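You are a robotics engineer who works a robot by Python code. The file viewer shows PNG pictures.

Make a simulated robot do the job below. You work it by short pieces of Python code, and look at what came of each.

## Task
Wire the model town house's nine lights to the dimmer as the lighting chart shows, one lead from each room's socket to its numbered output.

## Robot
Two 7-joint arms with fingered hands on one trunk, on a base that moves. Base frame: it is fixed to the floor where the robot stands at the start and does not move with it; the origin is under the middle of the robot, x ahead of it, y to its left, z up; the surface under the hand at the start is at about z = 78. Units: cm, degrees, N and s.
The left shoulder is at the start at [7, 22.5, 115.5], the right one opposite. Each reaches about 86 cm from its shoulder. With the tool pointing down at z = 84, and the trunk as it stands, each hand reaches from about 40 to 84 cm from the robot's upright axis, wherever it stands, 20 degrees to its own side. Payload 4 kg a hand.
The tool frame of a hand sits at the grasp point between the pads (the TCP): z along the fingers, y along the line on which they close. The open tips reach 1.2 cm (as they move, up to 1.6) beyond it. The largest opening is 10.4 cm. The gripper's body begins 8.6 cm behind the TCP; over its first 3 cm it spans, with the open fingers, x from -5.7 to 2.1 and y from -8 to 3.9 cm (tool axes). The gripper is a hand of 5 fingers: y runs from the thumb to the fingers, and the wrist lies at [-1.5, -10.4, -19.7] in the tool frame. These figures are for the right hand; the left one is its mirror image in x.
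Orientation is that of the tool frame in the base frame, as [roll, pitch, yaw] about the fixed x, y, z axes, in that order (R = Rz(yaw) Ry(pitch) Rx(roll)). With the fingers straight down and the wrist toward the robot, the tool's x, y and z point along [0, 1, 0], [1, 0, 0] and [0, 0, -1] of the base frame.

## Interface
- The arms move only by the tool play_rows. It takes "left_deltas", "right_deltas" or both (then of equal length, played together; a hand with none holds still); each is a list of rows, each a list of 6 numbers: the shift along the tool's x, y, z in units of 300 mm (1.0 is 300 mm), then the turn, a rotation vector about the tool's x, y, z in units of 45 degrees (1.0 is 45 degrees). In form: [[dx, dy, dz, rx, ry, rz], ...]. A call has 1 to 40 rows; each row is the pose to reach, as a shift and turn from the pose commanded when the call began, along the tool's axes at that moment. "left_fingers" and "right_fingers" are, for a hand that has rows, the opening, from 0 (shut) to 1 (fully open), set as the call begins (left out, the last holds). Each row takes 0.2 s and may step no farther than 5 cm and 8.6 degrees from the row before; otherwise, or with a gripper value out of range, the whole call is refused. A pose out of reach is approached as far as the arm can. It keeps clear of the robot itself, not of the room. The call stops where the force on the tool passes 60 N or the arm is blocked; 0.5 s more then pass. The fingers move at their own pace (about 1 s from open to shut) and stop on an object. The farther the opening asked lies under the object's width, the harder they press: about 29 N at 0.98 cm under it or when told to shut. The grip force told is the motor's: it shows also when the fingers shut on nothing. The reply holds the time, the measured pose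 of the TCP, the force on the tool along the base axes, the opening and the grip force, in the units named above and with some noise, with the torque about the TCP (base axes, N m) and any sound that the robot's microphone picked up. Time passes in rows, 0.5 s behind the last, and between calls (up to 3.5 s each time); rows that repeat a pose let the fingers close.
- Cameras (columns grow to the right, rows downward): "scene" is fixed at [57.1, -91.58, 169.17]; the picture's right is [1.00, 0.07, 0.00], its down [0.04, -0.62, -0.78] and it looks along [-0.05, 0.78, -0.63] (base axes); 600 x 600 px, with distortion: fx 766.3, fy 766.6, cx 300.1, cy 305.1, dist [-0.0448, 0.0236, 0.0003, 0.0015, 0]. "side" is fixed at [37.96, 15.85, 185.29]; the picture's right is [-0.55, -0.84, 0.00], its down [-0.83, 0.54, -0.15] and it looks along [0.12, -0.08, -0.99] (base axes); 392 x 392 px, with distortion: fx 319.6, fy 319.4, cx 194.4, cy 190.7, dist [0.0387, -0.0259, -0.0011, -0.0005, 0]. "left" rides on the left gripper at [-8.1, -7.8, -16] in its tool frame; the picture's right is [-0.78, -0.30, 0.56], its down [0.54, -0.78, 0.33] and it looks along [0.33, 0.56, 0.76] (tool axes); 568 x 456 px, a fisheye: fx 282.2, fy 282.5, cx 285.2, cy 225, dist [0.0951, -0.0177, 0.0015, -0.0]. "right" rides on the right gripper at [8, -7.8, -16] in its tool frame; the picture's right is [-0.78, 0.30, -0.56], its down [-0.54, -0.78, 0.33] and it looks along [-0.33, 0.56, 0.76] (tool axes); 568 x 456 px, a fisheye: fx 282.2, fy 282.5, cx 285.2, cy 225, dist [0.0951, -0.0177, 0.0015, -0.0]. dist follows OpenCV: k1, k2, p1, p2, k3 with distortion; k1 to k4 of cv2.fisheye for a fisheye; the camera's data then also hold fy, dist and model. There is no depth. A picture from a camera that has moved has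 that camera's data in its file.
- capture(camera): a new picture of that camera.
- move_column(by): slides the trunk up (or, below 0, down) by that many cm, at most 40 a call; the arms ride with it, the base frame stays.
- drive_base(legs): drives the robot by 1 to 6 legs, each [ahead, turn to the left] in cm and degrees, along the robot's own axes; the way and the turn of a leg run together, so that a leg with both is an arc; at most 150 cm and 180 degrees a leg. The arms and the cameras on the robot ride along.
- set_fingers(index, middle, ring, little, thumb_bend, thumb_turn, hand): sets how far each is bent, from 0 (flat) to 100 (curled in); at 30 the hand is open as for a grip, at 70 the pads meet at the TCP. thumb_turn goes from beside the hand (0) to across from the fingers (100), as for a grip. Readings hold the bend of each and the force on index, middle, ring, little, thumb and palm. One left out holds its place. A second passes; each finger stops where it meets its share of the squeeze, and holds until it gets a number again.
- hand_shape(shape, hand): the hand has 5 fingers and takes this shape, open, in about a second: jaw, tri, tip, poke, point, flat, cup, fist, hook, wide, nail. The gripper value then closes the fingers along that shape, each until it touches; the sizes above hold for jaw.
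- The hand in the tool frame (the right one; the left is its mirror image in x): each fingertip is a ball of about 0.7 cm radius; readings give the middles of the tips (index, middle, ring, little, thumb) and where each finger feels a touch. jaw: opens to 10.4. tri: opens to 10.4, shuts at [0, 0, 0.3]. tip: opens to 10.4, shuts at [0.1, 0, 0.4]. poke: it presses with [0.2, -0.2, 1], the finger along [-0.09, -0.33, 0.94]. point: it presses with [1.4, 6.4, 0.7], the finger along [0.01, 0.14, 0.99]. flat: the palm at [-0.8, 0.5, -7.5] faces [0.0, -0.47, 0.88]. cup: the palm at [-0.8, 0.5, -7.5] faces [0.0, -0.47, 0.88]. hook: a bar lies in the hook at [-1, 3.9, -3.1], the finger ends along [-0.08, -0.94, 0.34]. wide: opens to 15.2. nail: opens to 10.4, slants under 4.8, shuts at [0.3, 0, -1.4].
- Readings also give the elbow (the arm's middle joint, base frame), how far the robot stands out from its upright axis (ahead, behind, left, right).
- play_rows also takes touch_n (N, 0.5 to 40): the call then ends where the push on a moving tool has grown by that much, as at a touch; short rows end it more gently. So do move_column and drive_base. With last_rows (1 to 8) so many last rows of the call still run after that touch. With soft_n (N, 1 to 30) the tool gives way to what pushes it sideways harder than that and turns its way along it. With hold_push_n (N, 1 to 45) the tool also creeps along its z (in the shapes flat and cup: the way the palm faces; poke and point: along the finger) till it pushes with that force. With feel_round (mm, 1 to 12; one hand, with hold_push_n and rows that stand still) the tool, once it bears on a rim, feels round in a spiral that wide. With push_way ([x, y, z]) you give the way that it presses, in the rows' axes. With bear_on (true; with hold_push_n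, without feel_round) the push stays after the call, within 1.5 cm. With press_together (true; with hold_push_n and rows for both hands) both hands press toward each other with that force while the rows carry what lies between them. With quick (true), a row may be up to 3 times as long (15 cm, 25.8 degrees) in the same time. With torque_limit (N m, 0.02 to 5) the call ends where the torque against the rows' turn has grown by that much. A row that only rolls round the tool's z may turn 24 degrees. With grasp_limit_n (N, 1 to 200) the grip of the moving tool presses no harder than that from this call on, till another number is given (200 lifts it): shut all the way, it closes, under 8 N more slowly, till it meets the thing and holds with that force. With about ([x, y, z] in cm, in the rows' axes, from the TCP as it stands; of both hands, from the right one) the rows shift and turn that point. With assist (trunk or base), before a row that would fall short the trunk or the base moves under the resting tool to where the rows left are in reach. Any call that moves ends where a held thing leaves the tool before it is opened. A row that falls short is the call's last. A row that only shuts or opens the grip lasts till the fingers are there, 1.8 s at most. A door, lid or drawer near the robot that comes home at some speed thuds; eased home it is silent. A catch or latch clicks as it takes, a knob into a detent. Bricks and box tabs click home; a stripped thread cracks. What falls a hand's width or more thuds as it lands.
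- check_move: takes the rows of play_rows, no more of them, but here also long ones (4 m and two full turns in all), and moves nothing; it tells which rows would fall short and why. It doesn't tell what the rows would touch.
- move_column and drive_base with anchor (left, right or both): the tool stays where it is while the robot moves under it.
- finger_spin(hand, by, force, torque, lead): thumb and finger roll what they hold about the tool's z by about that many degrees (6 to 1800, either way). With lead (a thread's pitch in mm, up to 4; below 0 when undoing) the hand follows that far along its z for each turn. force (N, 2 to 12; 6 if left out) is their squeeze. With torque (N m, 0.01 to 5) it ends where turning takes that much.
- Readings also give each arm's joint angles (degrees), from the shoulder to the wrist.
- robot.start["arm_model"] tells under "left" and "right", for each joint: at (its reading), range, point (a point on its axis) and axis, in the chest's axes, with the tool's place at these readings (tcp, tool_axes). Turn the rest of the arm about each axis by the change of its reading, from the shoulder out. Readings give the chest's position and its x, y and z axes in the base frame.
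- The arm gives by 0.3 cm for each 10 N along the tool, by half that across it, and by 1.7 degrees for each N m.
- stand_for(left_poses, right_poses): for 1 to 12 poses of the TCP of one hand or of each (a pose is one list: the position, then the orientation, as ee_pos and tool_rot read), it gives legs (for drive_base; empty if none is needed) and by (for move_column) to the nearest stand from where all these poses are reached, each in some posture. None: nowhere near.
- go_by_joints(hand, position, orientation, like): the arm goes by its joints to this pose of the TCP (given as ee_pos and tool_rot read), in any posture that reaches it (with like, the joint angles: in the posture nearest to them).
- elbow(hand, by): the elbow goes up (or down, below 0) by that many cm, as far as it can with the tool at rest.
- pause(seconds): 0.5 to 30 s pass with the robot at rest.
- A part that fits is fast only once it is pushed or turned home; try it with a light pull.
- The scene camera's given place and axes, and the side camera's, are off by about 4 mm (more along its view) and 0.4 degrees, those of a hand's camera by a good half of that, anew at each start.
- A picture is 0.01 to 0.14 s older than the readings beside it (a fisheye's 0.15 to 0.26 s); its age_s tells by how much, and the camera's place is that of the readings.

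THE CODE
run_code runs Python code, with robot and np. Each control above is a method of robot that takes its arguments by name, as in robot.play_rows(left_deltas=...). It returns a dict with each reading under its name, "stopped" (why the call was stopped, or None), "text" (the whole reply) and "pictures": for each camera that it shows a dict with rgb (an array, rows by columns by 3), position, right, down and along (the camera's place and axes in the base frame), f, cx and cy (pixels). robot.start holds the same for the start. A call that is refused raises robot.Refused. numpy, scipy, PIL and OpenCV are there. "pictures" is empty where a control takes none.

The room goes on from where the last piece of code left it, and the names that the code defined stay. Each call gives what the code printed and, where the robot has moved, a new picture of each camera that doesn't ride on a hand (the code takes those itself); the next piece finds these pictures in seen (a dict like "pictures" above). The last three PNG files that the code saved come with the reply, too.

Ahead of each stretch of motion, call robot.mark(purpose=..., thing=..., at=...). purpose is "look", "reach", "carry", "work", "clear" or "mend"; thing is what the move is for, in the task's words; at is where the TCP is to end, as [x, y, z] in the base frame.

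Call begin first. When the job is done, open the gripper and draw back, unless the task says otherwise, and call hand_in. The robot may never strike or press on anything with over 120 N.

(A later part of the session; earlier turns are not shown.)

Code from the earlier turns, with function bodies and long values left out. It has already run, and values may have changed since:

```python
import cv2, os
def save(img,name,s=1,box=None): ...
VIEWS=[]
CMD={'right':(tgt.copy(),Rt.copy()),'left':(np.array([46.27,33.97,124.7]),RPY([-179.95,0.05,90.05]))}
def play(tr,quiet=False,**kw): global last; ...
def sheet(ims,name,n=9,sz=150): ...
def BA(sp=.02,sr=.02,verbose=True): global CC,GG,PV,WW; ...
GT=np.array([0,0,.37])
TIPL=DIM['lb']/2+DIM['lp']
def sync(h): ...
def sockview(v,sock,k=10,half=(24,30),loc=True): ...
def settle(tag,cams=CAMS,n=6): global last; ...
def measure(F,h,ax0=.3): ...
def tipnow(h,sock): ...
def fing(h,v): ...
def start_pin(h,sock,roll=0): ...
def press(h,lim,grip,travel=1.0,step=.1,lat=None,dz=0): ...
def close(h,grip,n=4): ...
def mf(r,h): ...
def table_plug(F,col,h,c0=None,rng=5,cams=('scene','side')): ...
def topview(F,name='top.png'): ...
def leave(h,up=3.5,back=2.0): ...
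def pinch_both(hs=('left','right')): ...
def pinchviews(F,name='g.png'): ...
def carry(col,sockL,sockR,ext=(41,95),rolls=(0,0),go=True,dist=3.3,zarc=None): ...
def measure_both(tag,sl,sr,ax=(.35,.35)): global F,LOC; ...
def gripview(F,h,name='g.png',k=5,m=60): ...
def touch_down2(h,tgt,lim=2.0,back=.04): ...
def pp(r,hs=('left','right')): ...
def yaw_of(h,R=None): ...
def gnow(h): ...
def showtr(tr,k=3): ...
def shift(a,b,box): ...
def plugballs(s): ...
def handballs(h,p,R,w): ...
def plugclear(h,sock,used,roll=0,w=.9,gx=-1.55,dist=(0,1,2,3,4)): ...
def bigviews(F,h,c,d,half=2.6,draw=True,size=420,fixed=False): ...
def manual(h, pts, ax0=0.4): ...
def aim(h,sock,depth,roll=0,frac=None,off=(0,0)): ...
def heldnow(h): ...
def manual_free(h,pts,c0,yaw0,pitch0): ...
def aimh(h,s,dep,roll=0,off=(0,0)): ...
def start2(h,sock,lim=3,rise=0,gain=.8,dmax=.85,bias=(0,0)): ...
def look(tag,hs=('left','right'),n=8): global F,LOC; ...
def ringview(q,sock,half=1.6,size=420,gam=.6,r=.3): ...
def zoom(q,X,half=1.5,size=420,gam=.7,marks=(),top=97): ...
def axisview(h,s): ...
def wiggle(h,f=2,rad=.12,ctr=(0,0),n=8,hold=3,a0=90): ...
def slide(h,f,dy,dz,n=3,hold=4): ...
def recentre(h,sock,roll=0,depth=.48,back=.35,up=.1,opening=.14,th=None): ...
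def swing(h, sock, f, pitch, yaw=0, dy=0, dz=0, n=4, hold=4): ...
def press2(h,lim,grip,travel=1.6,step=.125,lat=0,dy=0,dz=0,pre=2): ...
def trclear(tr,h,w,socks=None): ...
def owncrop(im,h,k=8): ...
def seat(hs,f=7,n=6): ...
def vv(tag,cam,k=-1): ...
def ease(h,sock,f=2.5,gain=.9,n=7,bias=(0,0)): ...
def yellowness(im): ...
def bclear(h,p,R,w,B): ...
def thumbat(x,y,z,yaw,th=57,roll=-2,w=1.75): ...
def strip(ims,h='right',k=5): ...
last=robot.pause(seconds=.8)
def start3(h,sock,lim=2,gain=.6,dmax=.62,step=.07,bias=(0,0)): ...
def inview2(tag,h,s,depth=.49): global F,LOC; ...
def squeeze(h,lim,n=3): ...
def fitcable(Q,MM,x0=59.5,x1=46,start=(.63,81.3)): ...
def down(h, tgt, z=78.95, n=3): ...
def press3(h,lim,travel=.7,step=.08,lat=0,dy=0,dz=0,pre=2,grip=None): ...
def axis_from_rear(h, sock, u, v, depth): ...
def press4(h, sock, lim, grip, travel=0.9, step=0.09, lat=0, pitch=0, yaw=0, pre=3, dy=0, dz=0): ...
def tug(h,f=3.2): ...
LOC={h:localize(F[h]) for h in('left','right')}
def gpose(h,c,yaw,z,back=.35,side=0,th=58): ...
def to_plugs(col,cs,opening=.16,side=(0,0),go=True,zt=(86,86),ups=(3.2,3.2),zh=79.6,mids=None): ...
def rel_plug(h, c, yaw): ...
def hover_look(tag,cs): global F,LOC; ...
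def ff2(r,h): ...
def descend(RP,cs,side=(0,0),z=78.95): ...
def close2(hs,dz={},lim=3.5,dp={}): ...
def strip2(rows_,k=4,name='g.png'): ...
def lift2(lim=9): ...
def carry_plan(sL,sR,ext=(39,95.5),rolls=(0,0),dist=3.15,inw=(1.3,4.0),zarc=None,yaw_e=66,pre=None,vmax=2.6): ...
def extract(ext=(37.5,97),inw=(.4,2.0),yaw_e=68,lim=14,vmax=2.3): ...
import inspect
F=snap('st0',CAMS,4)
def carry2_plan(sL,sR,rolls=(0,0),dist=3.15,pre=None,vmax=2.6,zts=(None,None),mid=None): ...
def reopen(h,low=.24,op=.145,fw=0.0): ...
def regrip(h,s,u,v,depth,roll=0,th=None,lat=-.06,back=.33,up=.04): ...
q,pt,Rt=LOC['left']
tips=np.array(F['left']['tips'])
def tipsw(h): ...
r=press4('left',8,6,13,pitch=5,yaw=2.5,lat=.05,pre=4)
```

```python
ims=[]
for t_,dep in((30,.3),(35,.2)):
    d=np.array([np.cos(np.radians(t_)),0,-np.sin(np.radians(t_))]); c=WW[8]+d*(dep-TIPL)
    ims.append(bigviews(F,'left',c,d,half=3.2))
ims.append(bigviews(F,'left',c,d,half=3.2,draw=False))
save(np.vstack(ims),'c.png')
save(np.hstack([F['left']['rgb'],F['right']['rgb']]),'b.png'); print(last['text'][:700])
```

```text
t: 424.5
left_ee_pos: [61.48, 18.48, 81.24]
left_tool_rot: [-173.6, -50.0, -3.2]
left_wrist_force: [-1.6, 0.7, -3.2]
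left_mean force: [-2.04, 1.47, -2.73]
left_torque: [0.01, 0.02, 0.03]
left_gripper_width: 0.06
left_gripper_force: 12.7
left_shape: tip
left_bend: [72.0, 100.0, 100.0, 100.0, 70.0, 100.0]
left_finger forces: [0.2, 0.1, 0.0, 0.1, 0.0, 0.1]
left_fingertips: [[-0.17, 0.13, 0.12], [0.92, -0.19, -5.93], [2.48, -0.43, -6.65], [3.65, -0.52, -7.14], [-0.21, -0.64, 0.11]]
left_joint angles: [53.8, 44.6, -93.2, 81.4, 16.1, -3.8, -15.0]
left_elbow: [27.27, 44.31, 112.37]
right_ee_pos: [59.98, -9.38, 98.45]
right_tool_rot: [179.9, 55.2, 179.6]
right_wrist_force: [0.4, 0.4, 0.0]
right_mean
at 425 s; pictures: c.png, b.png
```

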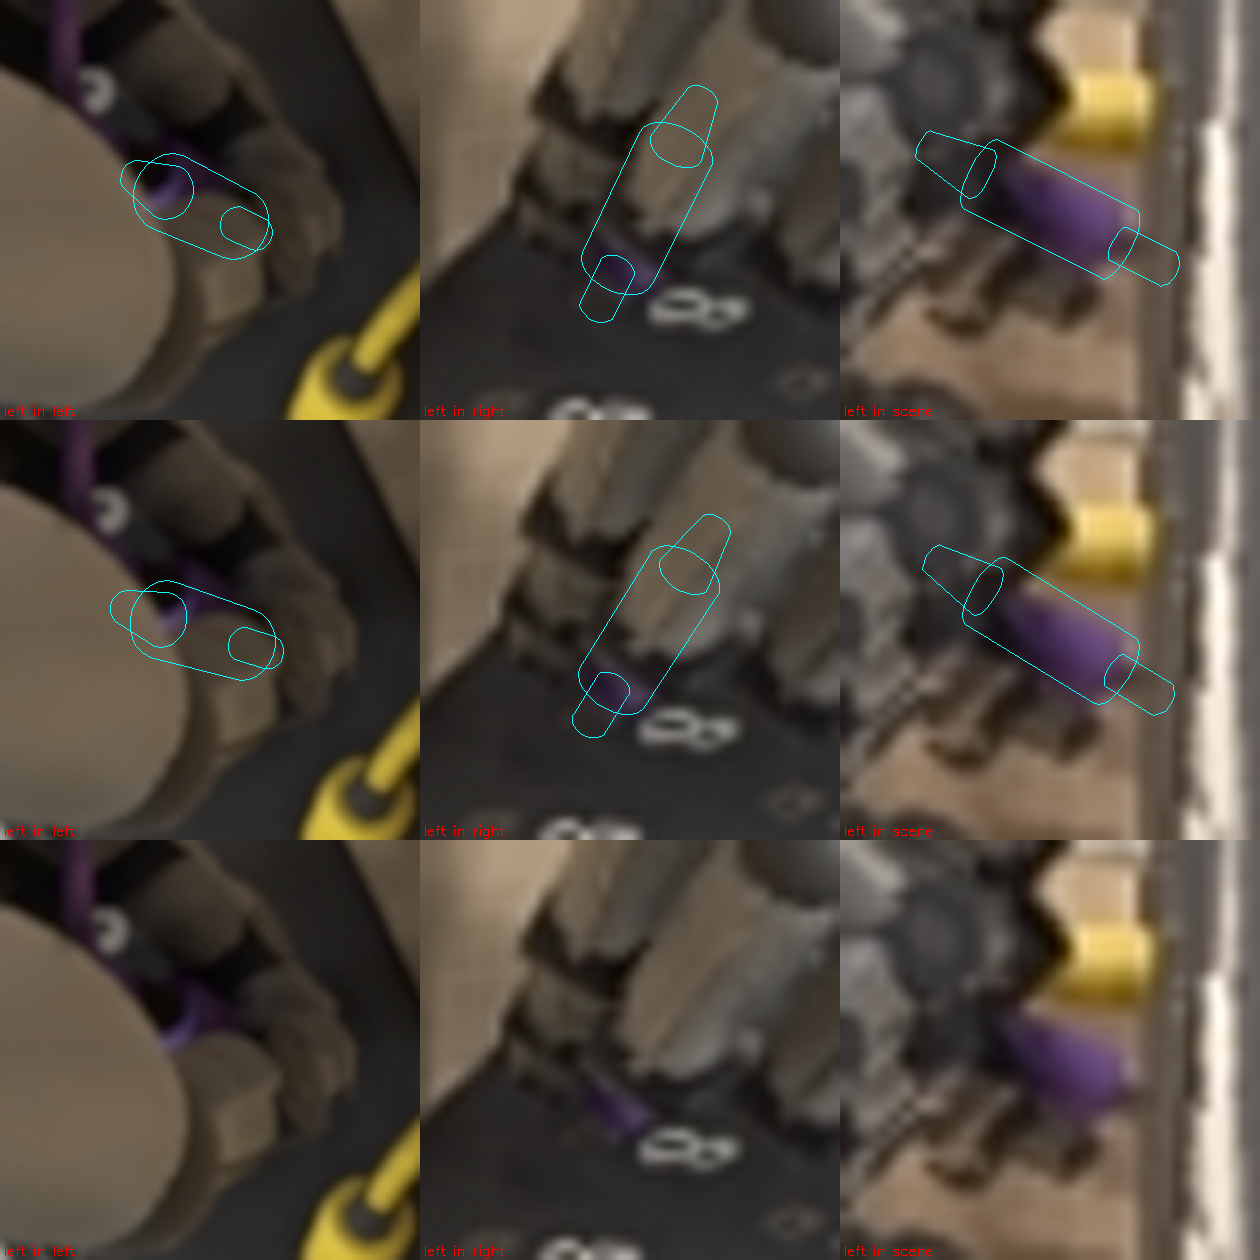

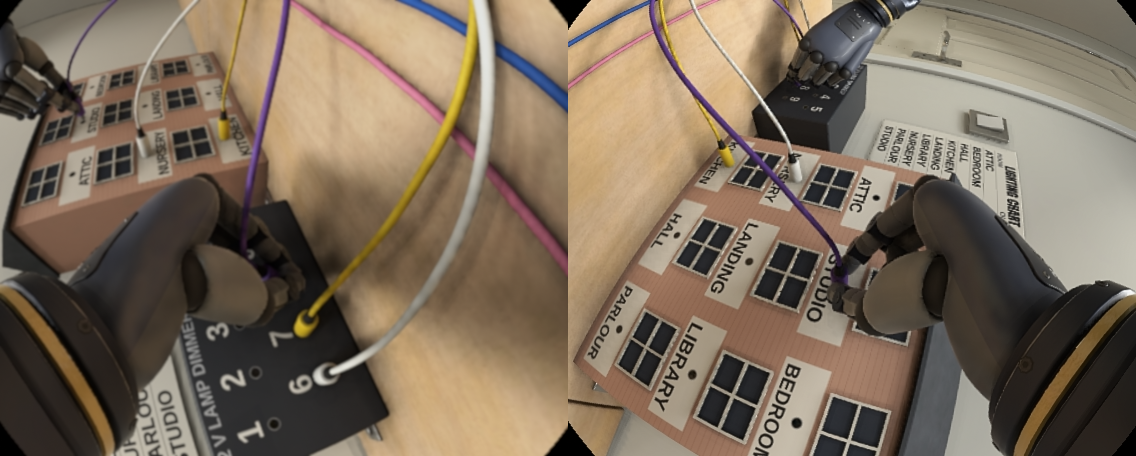

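```python
robot.mark(purpose='mend',thing='let the purple plug swing back level in output 8',at=list(CMD['left'][0]+[0,0,-.5]))
p,R=CMD['left']
r=play({'left':[(p+[0,-.1*a,-.55*a],R) for a in(.2,.4,.6,.8,1,1)]},quiet=True,grasp_limit_n=5); pp(r,['left'])
r=play({'left':[CMD['left']]*2},quiet=True,left_fingers=.135); pp(r,['left'])
inview2('pu9','left',8,.29); tipsw('left')
```

```text
left pos [61.41, 18.27, 80.69] w 0.0 g 3.4 ff 0.2 0.0 ang [None, None] tips [-0.21, 0.26, 0.41] [-0.06, -0.53, 0.32] F [-0.6, 0.1, -0.1] None
left pos [61.43, 18.28, 80.67] w 1.43 g 0.0 ff 0.0 0.0 ang None tips [-0.13, 1.39, 0.49] [0.03, -1.51, 0.23] F [-0.25, 0.03, -0.16] None
left pos [61.42, 18.28, 80.66] w 1.44 g 0.1 ff 0.0 0.1 ang None tips [-0.13, 1.39, 0.49] [0.03, -1.51, 0.23] F [-0.24, -0.02, -0.03] None
tip by rigid model [ 1.29 -0.14 -1.15]
tool [61.38 18.18 80.66] cmd [61.55 18.38 80.68] G [61.67 18.21 80.43] tips world [61.72 16.84 80.15] [61.53 19.7  80.64] mid [61.63 18.27 80.4 ]
at 428 s; pictures: scene, side, c.png
```

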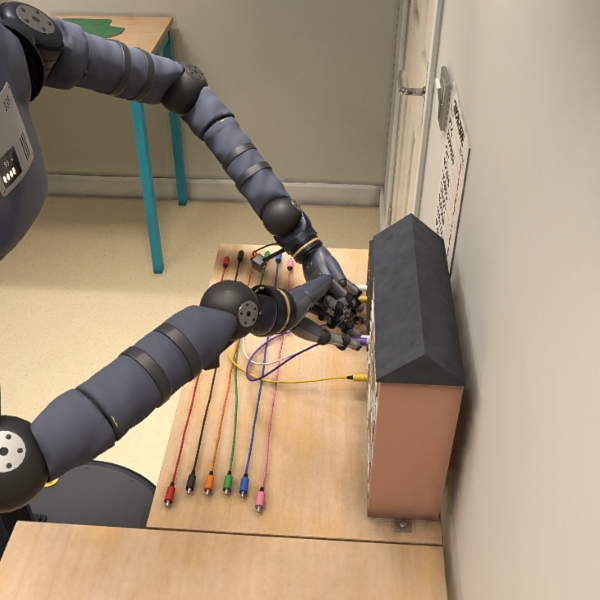

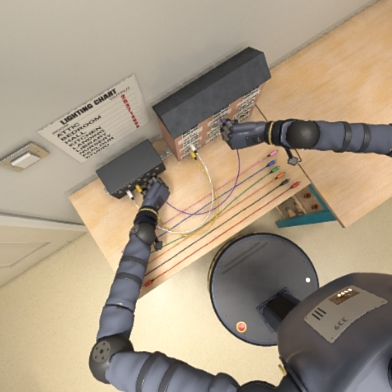

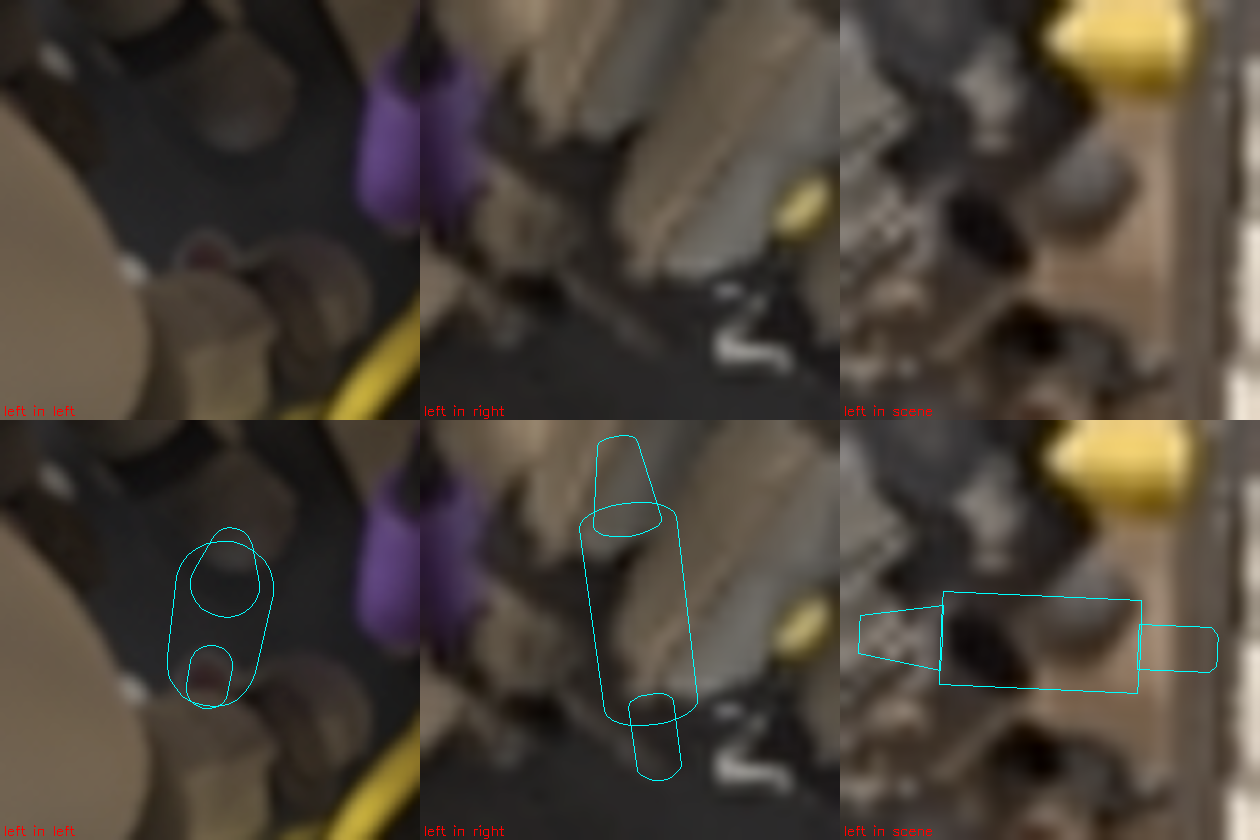

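```python
import linecache
keys=[k for k in linecache.cache if 'site-packages' not in k and not k.startswith('/usr')]
print(len(keys),keys[:3],keys[-3:])
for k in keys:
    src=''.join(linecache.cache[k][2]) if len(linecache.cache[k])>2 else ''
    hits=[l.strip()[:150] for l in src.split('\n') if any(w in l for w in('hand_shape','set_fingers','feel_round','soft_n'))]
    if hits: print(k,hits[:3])
```

```text
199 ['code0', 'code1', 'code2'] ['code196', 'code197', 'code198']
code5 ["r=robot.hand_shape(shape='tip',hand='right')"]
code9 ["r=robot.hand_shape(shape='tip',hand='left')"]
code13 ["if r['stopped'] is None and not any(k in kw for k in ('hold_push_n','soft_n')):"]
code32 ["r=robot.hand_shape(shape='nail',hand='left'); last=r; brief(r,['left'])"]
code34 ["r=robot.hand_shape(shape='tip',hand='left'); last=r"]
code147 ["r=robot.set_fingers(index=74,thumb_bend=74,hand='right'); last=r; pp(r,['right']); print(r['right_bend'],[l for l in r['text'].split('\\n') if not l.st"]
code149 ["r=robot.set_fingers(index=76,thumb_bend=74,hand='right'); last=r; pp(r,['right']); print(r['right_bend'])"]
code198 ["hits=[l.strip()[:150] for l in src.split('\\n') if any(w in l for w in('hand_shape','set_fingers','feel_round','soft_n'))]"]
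at 428 s; pictures: none, as the robot has not moved
```

```python
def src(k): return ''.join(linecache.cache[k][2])
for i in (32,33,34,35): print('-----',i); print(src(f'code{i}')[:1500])
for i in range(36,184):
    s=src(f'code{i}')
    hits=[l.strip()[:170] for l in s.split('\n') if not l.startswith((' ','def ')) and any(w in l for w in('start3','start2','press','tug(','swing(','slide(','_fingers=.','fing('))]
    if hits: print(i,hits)
```

```text
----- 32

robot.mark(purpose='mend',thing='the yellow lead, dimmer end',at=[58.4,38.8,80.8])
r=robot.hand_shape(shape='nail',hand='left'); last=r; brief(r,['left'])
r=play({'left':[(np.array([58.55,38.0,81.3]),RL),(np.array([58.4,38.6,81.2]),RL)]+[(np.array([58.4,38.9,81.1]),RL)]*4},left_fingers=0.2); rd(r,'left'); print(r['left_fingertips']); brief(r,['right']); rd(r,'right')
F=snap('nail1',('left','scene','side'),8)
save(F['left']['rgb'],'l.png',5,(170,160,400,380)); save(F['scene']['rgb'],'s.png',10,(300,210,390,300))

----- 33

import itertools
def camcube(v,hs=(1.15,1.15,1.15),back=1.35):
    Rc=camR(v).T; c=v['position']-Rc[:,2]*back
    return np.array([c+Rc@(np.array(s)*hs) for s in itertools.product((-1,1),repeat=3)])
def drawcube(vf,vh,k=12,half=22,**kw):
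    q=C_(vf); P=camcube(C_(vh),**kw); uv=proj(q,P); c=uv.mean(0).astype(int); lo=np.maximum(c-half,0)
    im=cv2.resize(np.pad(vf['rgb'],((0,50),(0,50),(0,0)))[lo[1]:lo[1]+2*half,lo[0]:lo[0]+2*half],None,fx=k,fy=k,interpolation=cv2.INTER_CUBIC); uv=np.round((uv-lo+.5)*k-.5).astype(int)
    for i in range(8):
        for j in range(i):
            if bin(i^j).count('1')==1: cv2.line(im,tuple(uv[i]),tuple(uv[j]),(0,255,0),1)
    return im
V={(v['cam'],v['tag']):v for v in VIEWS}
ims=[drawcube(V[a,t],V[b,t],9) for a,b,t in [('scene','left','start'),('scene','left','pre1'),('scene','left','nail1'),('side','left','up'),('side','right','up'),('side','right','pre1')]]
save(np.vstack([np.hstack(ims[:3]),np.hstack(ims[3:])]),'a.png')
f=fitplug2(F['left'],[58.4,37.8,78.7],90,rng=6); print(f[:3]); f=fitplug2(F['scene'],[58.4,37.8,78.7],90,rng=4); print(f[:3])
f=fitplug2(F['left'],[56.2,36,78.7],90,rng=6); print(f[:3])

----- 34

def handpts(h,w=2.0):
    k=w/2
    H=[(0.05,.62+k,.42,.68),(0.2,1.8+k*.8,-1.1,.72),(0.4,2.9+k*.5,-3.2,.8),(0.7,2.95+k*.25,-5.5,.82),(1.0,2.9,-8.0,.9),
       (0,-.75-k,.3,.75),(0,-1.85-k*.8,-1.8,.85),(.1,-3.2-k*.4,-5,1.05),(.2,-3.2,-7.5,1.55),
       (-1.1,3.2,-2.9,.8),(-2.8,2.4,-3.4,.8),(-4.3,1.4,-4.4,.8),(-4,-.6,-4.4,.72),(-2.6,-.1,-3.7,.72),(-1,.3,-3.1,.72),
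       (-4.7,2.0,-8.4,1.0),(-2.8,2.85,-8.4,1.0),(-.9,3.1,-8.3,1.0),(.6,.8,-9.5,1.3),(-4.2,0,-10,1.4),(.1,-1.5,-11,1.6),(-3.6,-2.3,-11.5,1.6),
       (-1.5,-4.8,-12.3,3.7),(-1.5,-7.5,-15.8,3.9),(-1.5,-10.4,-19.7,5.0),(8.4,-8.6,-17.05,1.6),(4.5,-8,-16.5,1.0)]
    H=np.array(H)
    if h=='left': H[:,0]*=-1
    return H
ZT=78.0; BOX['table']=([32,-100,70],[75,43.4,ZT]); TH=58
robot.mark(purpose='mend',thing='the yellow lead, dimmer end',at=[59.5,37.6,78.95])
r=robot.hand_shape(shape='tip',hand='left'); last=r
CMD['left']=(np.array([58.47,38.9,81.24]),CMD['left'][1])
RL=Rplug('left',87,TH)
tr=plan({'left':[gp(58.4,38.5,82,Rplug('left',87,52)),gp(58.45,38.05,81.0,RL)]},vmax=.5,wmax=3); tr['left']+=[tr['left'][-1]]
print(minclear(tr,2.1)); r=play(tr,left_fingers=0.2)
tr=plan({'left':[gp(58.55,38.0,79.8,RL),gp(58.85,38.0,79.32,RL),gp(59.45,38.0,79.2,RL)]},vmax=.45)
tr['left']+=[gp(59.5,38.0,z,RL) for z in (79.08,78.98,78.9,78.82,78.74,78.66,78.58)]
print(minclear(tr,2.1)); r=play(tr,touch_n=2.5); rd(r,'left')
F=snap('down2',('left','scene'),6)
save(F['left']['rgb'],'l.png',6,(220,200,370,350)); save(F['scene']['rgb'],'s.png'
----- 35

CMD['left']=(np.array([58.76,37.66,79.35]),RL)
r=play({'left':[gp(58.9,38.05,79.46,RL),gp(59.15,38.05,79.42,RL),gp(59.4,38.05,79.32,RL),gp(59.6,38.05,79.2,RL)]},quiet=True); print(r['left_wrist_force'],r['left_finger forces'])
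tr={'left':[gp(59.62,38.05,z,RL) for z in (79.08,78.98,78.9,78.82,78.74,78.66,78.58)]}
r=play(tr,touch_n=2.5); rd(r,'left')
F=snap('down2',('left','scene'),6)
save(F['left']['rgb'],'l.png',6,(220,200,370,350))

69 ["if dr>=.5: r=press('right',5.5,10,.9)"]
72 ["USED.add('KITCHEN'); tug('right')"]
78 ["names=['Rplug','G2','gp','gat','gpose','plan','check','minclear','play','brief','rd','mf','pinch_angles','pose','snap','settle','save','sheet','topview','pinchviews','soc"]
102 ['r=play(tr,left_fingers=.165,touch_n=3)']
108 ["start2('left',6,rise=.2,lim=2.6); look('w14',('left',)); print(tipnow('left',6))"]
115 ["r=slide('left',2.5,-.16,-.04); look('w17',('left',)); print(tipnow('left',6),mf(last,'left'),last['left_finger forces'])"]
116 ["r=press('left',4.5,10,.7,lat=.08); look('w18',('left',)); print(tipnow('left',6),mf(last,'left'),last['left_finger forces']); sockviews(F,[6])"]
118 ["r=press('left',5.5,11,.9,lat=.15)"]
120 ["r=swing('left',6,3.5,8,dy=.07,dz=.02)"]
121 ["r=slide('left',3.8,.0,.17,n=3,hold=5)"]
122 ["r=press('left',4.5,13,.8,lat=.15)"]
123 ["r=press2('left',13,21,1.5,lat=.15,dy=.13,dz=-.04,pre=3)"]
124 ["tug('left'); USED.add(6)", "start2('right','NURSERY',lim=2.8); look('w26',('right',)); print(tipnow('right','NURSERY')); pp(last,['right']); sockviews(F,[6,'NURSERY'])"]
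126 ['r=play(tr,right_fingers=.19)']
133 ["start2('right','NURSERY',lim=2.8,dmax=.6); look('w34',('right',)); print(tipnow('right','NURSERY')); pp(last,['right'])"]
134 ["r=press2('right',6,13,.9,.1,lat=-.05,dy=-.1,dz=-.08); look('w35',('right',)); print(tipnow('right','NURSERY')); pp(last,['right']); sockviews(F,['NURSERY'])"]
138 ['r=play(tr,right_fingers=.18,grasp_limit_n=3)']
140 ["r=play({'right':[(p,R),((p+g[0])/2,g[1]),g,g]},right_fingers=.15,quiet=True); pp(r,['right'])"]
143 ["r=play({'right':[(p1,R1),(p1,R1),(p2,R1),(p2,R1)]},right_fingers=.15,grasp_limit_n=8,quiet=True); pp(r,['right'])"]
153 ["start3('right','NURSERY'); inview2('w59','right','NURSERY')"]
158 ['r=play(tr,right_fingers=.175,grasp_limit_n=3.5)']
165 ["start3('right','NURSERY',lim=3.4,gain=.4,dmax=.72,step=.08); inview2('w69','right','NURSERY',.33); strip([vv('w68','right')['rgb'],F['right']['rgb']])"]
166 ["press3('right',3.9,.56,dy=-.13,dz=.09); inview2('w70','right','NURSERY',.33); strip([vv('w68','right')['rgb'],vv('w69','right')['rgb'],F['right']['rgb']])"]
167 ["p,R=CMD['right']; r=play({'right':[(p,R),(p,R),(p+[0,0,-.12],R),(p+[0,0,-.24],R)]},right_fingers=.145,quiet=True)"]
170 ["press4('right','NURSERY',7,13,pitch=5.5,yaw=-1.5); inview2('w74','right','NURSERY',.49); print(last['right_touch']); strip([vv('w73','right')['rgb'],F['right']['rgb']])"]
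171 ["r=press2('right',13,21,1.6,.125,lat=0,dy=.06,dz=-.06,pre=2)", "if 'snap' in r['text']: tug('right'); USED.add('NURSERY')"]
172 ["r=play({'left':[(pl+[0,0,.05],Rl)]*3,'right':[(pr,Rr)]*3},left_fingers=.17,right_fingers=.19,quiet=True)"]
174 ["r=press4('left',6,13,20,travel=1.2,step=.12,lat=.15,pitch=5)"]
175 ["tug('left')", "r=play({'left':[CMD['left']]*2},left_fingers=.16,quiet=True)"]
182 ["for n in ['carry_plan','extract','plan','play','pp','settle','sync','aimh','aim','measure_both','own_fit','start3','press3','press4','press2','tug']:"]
at 428 s; pictures: none, as the robot has not moved
```

```python
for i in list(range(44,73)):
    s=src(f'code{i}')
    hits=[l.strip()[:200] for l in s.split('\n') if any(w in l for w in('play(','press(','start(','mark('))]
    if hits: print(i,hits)
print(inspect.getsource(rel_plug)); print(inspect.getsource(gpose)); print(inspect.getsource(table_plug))
save(np.hstack([F['left']['rgb'],F['right']['rgb']]),'b.png')
```

```text
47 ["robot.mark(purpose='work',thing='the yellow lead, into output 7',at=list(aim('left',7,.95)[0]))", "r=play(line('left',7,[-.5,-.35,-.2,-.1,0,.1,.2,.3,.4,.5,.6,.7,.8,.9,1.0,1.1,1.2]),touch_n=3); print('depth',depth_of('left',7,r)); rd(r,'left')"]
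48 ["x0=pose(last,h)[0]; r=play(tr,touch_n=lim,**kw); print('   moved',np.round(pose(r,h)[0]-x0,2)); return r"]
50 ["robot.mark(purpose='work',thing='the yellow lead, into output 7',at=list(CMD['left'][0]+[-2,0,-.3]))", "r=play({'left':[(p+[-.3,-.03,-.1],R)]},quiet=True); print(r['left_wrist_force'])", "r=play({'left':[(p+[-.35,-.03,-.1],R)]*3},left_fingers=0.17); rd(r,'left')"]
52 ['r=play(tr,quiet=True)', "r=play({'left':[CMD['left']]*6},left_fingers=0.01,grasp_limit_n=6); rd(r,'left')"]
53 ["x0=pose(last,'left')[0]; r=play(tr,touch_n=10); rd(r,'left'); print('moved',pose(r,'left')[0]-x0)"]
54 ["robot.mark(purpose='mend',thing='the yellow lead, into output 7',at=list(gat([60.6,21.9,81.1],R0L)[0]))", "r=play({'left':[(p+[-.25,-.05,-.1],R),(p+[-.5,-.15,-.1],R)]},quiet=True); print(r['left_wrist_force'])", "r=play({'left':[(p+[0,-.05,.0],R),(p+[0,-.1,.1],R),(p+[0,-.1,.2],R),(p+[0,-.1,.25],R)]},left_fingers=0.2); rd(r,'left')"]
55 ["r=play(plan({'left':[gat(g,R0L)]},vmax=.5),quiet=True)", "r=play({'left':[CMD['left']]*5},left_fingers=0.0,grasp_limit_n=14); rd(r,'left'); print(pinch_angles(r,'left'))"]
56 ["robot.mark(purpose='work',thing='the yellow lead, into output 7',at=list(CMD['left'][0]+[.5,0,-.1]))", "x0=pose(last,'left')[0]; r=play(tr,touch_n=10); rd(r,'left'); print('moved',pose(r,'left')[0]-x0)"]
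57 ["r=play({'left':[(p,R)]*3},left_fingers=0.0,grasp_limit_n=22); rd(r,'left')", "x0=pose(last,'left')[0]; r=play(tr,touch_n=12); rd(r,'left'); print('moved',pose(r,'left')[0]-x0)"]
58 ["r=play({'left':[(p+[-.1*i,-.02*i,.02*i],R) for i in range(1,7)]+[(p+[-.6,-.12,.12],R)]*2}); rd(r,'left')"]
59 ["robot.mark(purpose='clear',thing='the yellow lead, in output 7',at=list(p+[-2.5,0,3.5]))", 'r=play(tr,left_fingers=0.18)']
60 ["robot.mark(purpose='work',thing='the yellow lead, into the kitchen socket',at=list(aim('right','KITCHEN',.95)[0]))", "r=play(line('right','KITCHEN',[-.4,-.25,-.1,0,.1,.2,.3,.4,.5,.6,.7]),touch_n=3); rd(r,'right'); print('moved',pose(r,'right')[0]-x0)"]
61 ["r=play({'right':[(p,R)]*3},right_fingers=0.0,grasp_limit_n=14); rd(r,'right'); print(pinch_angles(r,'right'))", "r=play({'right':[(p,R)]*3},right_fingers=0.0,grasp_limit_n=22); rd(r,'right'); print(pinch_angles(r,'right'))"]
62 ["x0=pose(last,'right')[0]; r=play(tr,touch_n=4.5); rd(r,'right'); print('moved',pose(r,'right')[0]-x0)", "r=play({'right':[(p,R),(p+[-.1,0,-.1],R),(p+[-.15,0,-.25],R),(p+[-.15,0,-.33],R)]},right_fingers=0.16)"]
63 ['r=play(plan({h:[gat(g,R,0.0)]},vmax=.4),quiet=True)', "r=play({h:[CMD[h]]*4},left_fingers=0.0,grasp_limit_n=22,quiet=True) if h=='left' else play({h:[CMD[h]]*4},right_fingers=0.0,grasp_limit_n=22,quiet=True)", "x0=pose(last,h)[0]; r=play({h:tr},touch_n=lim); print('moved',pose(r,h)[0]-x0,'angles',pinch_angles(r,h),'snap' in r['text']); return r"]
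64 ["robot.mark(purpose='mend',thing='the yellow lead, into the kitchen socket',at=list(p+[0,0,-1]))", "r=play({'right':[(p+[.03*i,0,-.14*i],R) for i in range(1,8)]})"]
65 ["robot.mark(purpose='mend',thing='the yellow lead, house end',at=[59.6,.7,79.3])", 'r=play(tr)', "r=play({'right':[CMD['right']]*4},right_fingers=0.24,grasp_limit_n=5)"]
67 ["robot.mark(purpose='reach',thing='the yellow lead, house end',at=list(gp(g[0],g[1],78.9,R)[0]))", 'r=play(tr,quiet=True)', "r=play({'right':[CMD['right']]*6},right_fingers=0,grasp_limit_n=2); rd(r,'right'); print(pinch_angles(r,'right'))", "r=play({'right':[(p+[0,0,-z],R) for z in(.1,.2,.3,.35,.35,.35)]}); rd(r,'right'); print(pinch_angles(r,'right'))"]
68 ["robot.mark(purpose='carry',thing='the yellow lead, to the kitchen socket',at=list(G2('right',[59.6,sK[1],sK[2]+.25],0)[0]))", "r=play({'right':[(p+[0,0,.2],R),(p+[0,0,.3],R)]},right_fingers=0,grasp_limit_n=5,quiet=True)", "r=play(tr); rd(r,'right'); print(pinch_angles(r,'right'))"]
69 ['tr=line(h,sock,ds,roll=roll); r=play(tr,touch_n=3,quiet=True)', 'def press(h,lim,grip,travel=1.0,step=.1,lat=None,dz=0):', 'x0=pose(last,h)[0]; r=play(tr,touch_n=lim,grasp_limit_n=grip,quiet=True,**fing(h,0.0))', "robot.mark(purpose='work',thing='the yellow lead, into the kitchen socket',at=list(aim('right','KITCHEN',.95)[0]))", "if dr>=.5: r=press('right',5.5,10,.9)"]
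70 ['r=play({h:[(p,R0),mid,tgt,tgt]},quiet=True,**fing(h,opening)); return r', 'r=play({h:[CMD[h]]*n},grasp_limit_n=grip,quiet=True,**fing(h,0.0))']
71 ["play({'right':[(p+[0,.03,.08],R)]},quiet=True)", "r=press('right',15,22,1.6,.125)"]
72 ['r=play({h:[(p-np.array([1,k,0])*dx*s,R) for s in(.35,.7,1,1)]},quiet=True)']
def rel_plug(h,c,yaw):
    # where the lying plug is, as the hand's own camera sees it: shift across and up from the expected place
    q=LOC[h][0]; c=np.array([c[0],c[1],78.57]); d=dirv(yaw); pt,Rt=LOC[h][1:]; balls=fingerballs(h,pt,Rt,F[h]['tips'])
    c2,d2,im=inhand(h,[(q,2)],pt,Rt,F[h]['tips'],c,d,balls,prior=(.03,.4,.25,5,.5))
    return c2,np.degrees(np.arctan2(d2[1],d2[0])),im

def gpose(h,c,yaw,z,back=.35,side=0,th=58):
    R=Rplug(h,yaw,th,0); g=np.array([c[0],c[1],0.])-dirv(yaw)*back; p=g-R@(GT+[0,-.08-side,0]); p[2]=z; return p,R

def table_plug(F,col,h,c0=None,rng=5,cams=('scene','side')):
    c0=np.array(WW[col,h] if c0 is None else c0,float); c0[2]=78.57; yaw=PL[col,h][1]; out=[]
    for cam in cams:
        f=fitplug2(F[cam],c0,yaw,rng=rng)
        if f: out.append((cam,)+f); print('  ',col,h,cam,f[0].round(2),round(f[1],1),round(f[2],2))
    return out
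at 428 s; pictures: b.png
```

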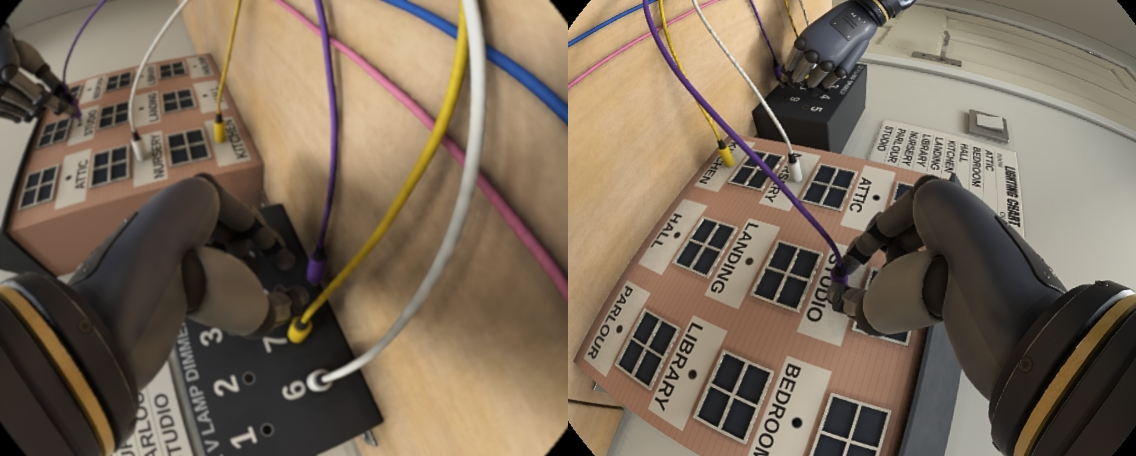

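```python
ims=[]
for t in('in3','in4','in5','in6','in7','in8'):
    for cam in('left','scene'):
        try:
            im=sockview(vv(t,cam),7)
            if im is not None: ims.append((im,t+' '+cam))
        except Exception as e: print(t,cam,e)
sheet(ims,'a.png',4,340)
for t in('in3','in4','in5','in6'):
    v=vv(t,'left'); print(t,[k for k in v][12:],v.get('tips') is not None and np.array(v['tips'])[[0,4]].tolist(), v.get('pose') and v['pose'][0])
```

```text
in3 ['cam', 'tag', 'tp', 'tR', 'tips', 'rawpos', 'fused'] [[0.0, 1.6, 0.44], [-0.01, -1.71, 0.3]] None
in4 ['cam', 'tag', 'tp', 'tR', 'tips', 'rawpos', 'fused'] [[-0.25, 0.79, 0.43], [-0.01, -0.84, 0.33]] None
in5 ['cam', 'tag', 'tp', 'tR', 'tips', 'rawpos', 'fused'] [[-0.17, 0.36, 0.29], [-0.07, -0.3, 0.23]] None
in6 ['cam', 'tag', 'tp', 'tR', 'tips', 'rawpos', 'fused'] [[0.05, 1.74, 0.35], [0.03, -1.91, 0.33]] None
at 428 s; pictures: a.png
```

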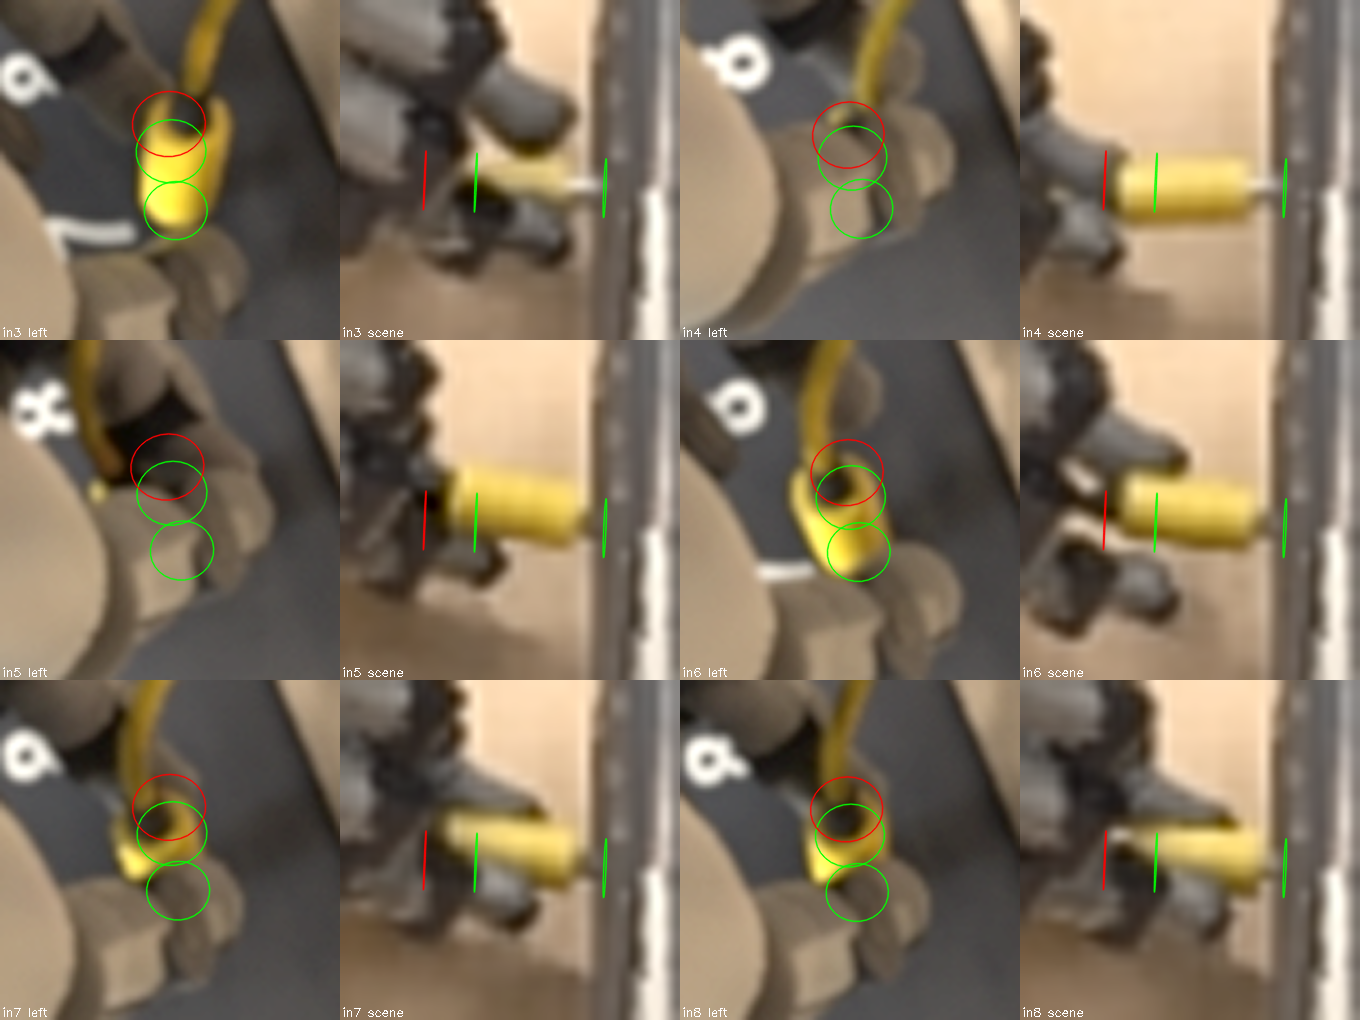

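```python
tags=['pu1','pu2','pu3','pu4','pu5','pu6','pu7','pu8','pu9']
for t in tags:
    v=vv(t,'right'); tp=np.array(v['tips']); print(t,tp[0],tp[4],round(tp[0][1]-tp[4][1],2))
strip2([('right',[vv(t,'right')['rgb'] for t in('pu1','pu2','pu4','pu5','pu7','pu9')])])
pp(last); print(last['right_touch'])
```

```text
pu1 [0.06 1.14 0.35] [-0.02 -1.09  0.33] 2.23
pu2 [0.06 1.14 0.35] [-0.02 -1.09  0.33] 2.23
pu3 [0.02 1.17 0.43] [ 0.02 -0.93  0.22] 2.1
pu4 [0.02 1.17 0.43] [ 0.02 -0.93  0.22] 2.1
pu5 [0.11 1.09 0.36] [ 0.09 -0.94  0.31] 2.03
pu6 [0.11 1.09 0.36] [ 0.09 -0.94  0.31] 2.03
pu7 [0.11 1.09 0.36] [ 0.09 -0.94  0.31] 2.03
pu8 [0.11 1.09 0.36] [ 0.02 -1.09  0.34] 2.18
pu9 [0.11 1.09 0.36] [ 0.02 -1.09  0.34] 2.18
left pos [61.42, 18.28, 80.66] w 1.44 g 0.1 ff 0.0 0.1 ang None tips [-0.13, 1.39, 0.49] [0.03, -1.51, 0.23] F [-0.24, -0.02, -0.03] None
right pos [59.97, -9.41, 98.45] w 0.61 g 6.0 ff 5.5 5.4 ang [-5, 9] tips [0.11, 1.09, 0.36] [0.02, -1.09, 0.34] F [-0.31, -0.05, -0.19] None
[[0.08, 0.57, 0.33], None, None, None, [0.06, -0.5, 0.44]]
at 428 s; pictures: g.png
```

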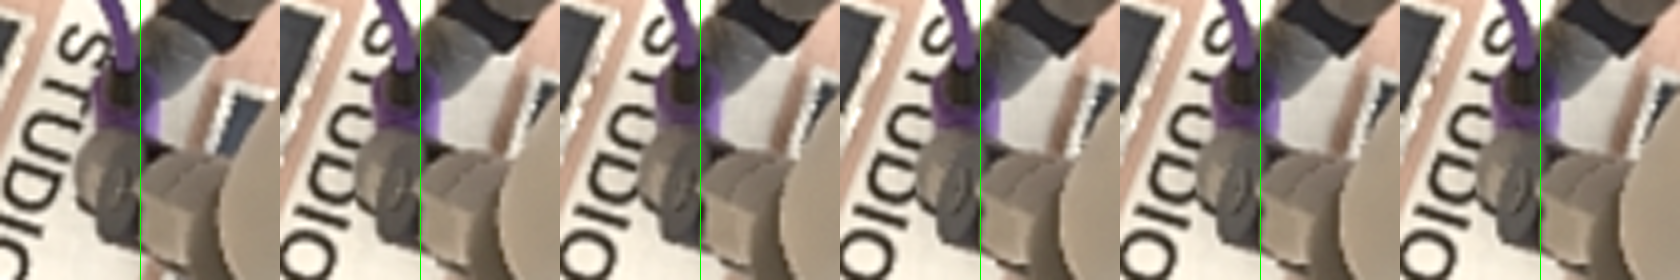

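```python
def big(t,cam,box,k,g=.7):
    I=vv(t,cam)['rgb'][box[1]:box[3],box[0]:box[2]].astype(float); return cv2.resize((255*np.clip(I/np.percentile(I,99),0,1)**g).astype(np.uint8),None,fx=k,fy=k,interpolation=cv2.INTER_CUBIC)
save(np.hstack([big('nail1','left',(200,180,360,360),4),big('down2','left',(200,180,360,360),4)]),'a.png')
print(np.array(vv('nail1','left')['tips']))
save(np.hstack([big('nail1','scene',(300,200,400,310),6),big('down2','scene',(300,200,400,310),6)]),'b.png')
save(np.hstack([big('pu1','scene',(290,290,380,365),8),big('st0','scene',(130,340,220,415),8)]),'c.png')
```

```text
[[-0.2   1.81 -1.46]
 [ 0.95 -0.43 -4.71]
 [ 2.51 -0.72 -5.47]
 [ 3.64 -0.86 -6.25]
 [-0.24 -2.14 -1.5 ]]
at 428 s; pictures: a.png, b.png, c.png
```

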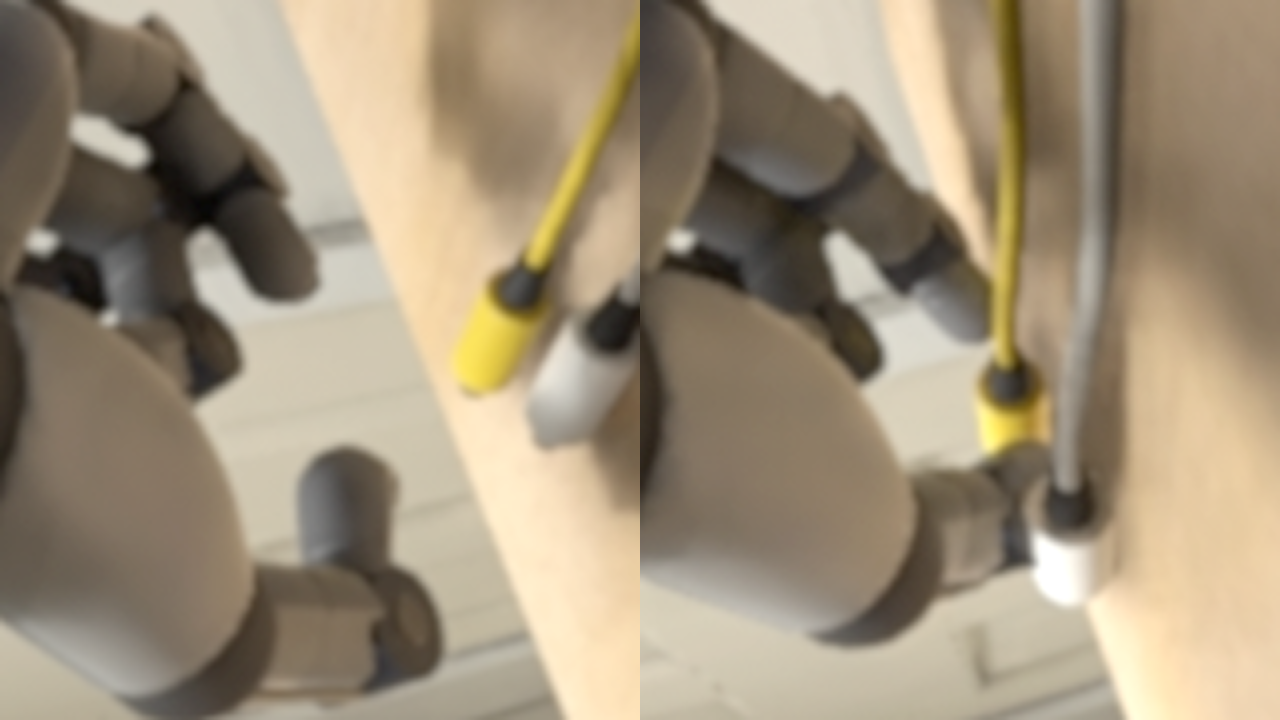

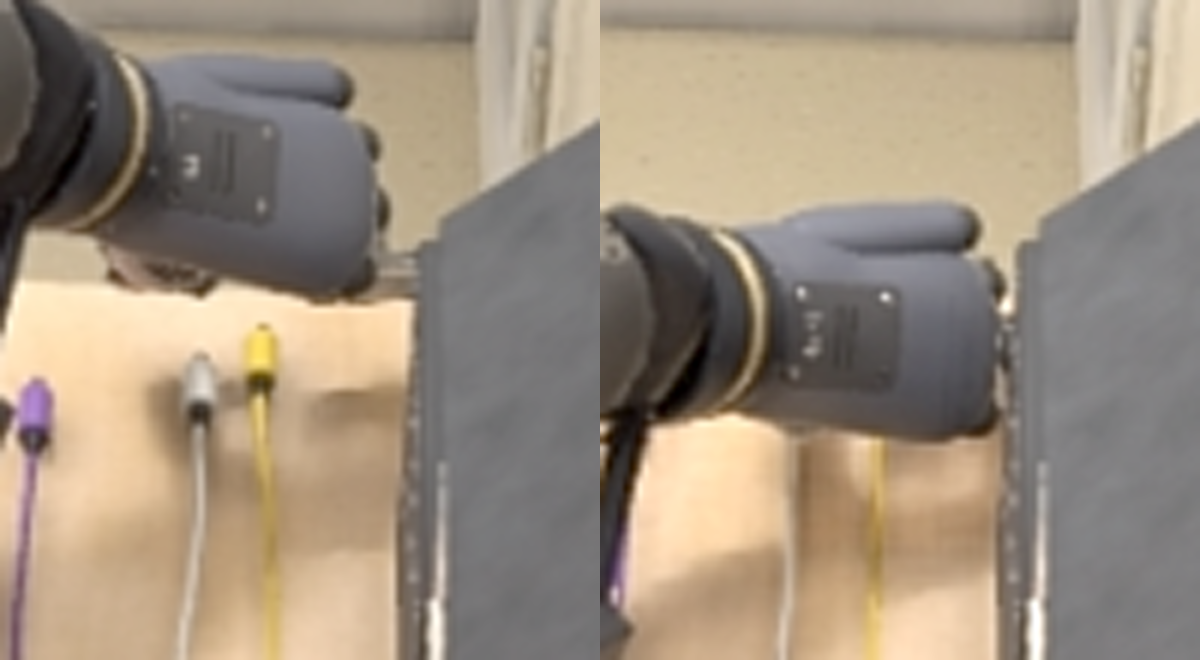

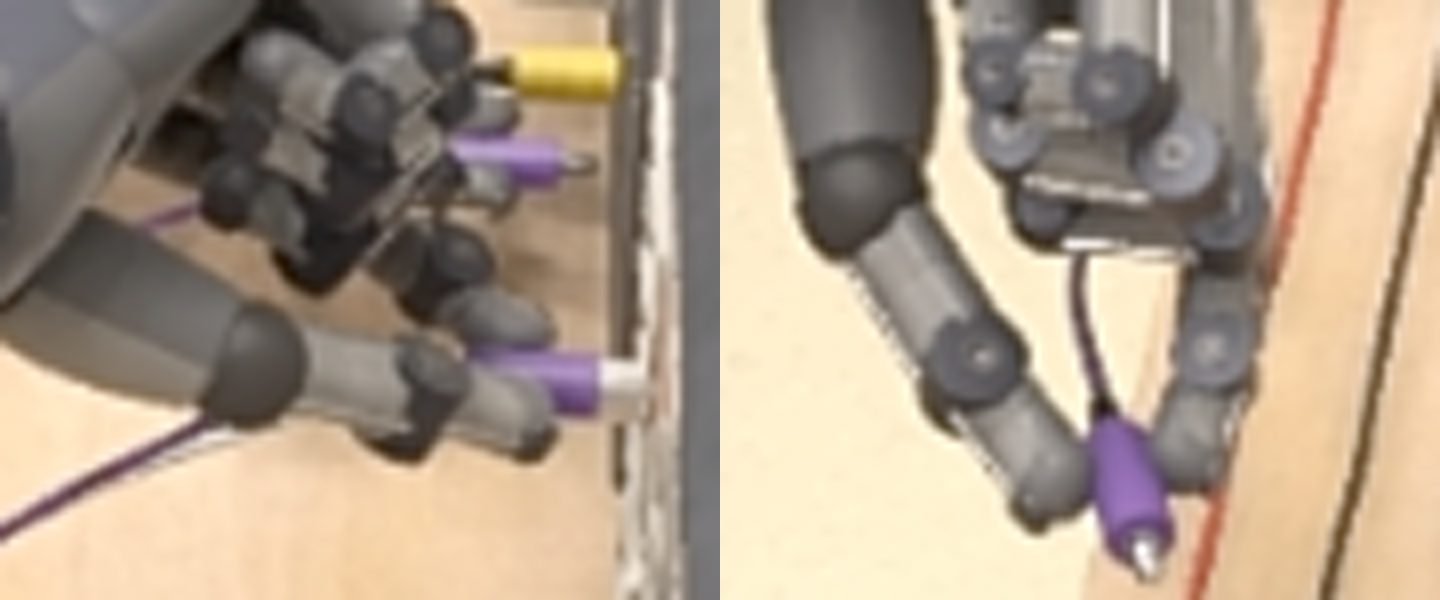

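```python
tl=[v['tag'] for v in VIEWS if v['cam']=='left']; print(tl[60:])
def strips(h,tags,name='g.png',k=5,per=4):
    ims=[]
    for t in tags:
        im=owncrop(vv(t,h)['rgb'],h,k); u=int(((32 if h=='left' else 35)+.5)*k)
        cv2.line(im,(u,0),(u,70*k),(0,255,0),1)
        for j in range(-10,11,2): cv2.line(im,(u+j*k,0),(u+j*k,6 if j%10 else 14),(255,255,0),1)
        cv2.putText(im,t,(4,70*k-6),0,.6,(255,0,0),2); ims.append(im)
    while len(ims)%per: ims.append(ims[0]*0)
    save(np.vstack([np.hstack(ims[i:i+per]) for i in range(0,len(ims),per)]),name)
strips('left',['in7','in8','in9','w22','w23','w24','pu1','pu3','pu4','pu5','pu6','pu7'])
strips('right',['k9','k10','w68','w69','w70','w72','w73','w74'],'b.png')
```

```text
['w16', 'w17', 'w18', 'w19', 'w20', 'w21', 'w22', 'w23', 'w24', 'w25', 'w26', 'w27', 'w31', 'w32', 'w33', 'w34', 'w35', 'w36', 'w37', 'w38', 'w42', 'w44', 'w45', 'w47', 'w48', 'w57', 'w58', 'w59', 'w60', 'w61', 'w62', 'w64', 'w65', 'w66', 'w67', 'w68', 'w69', 'w70', 'w71', 'w72', 'w73', 'w74', 'w75', 'w76', 'w77', 'w78', 'w79', 'p0', 'p1', 'p2', 'p3', 'p4', 'st0', 'pu1', 'pu2', 'pu3', 'pu4', 'pu5', 'pu6', 'pu7', 'pu8', 'pu9']
at 428 s; pictures: g.png, b.png
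```

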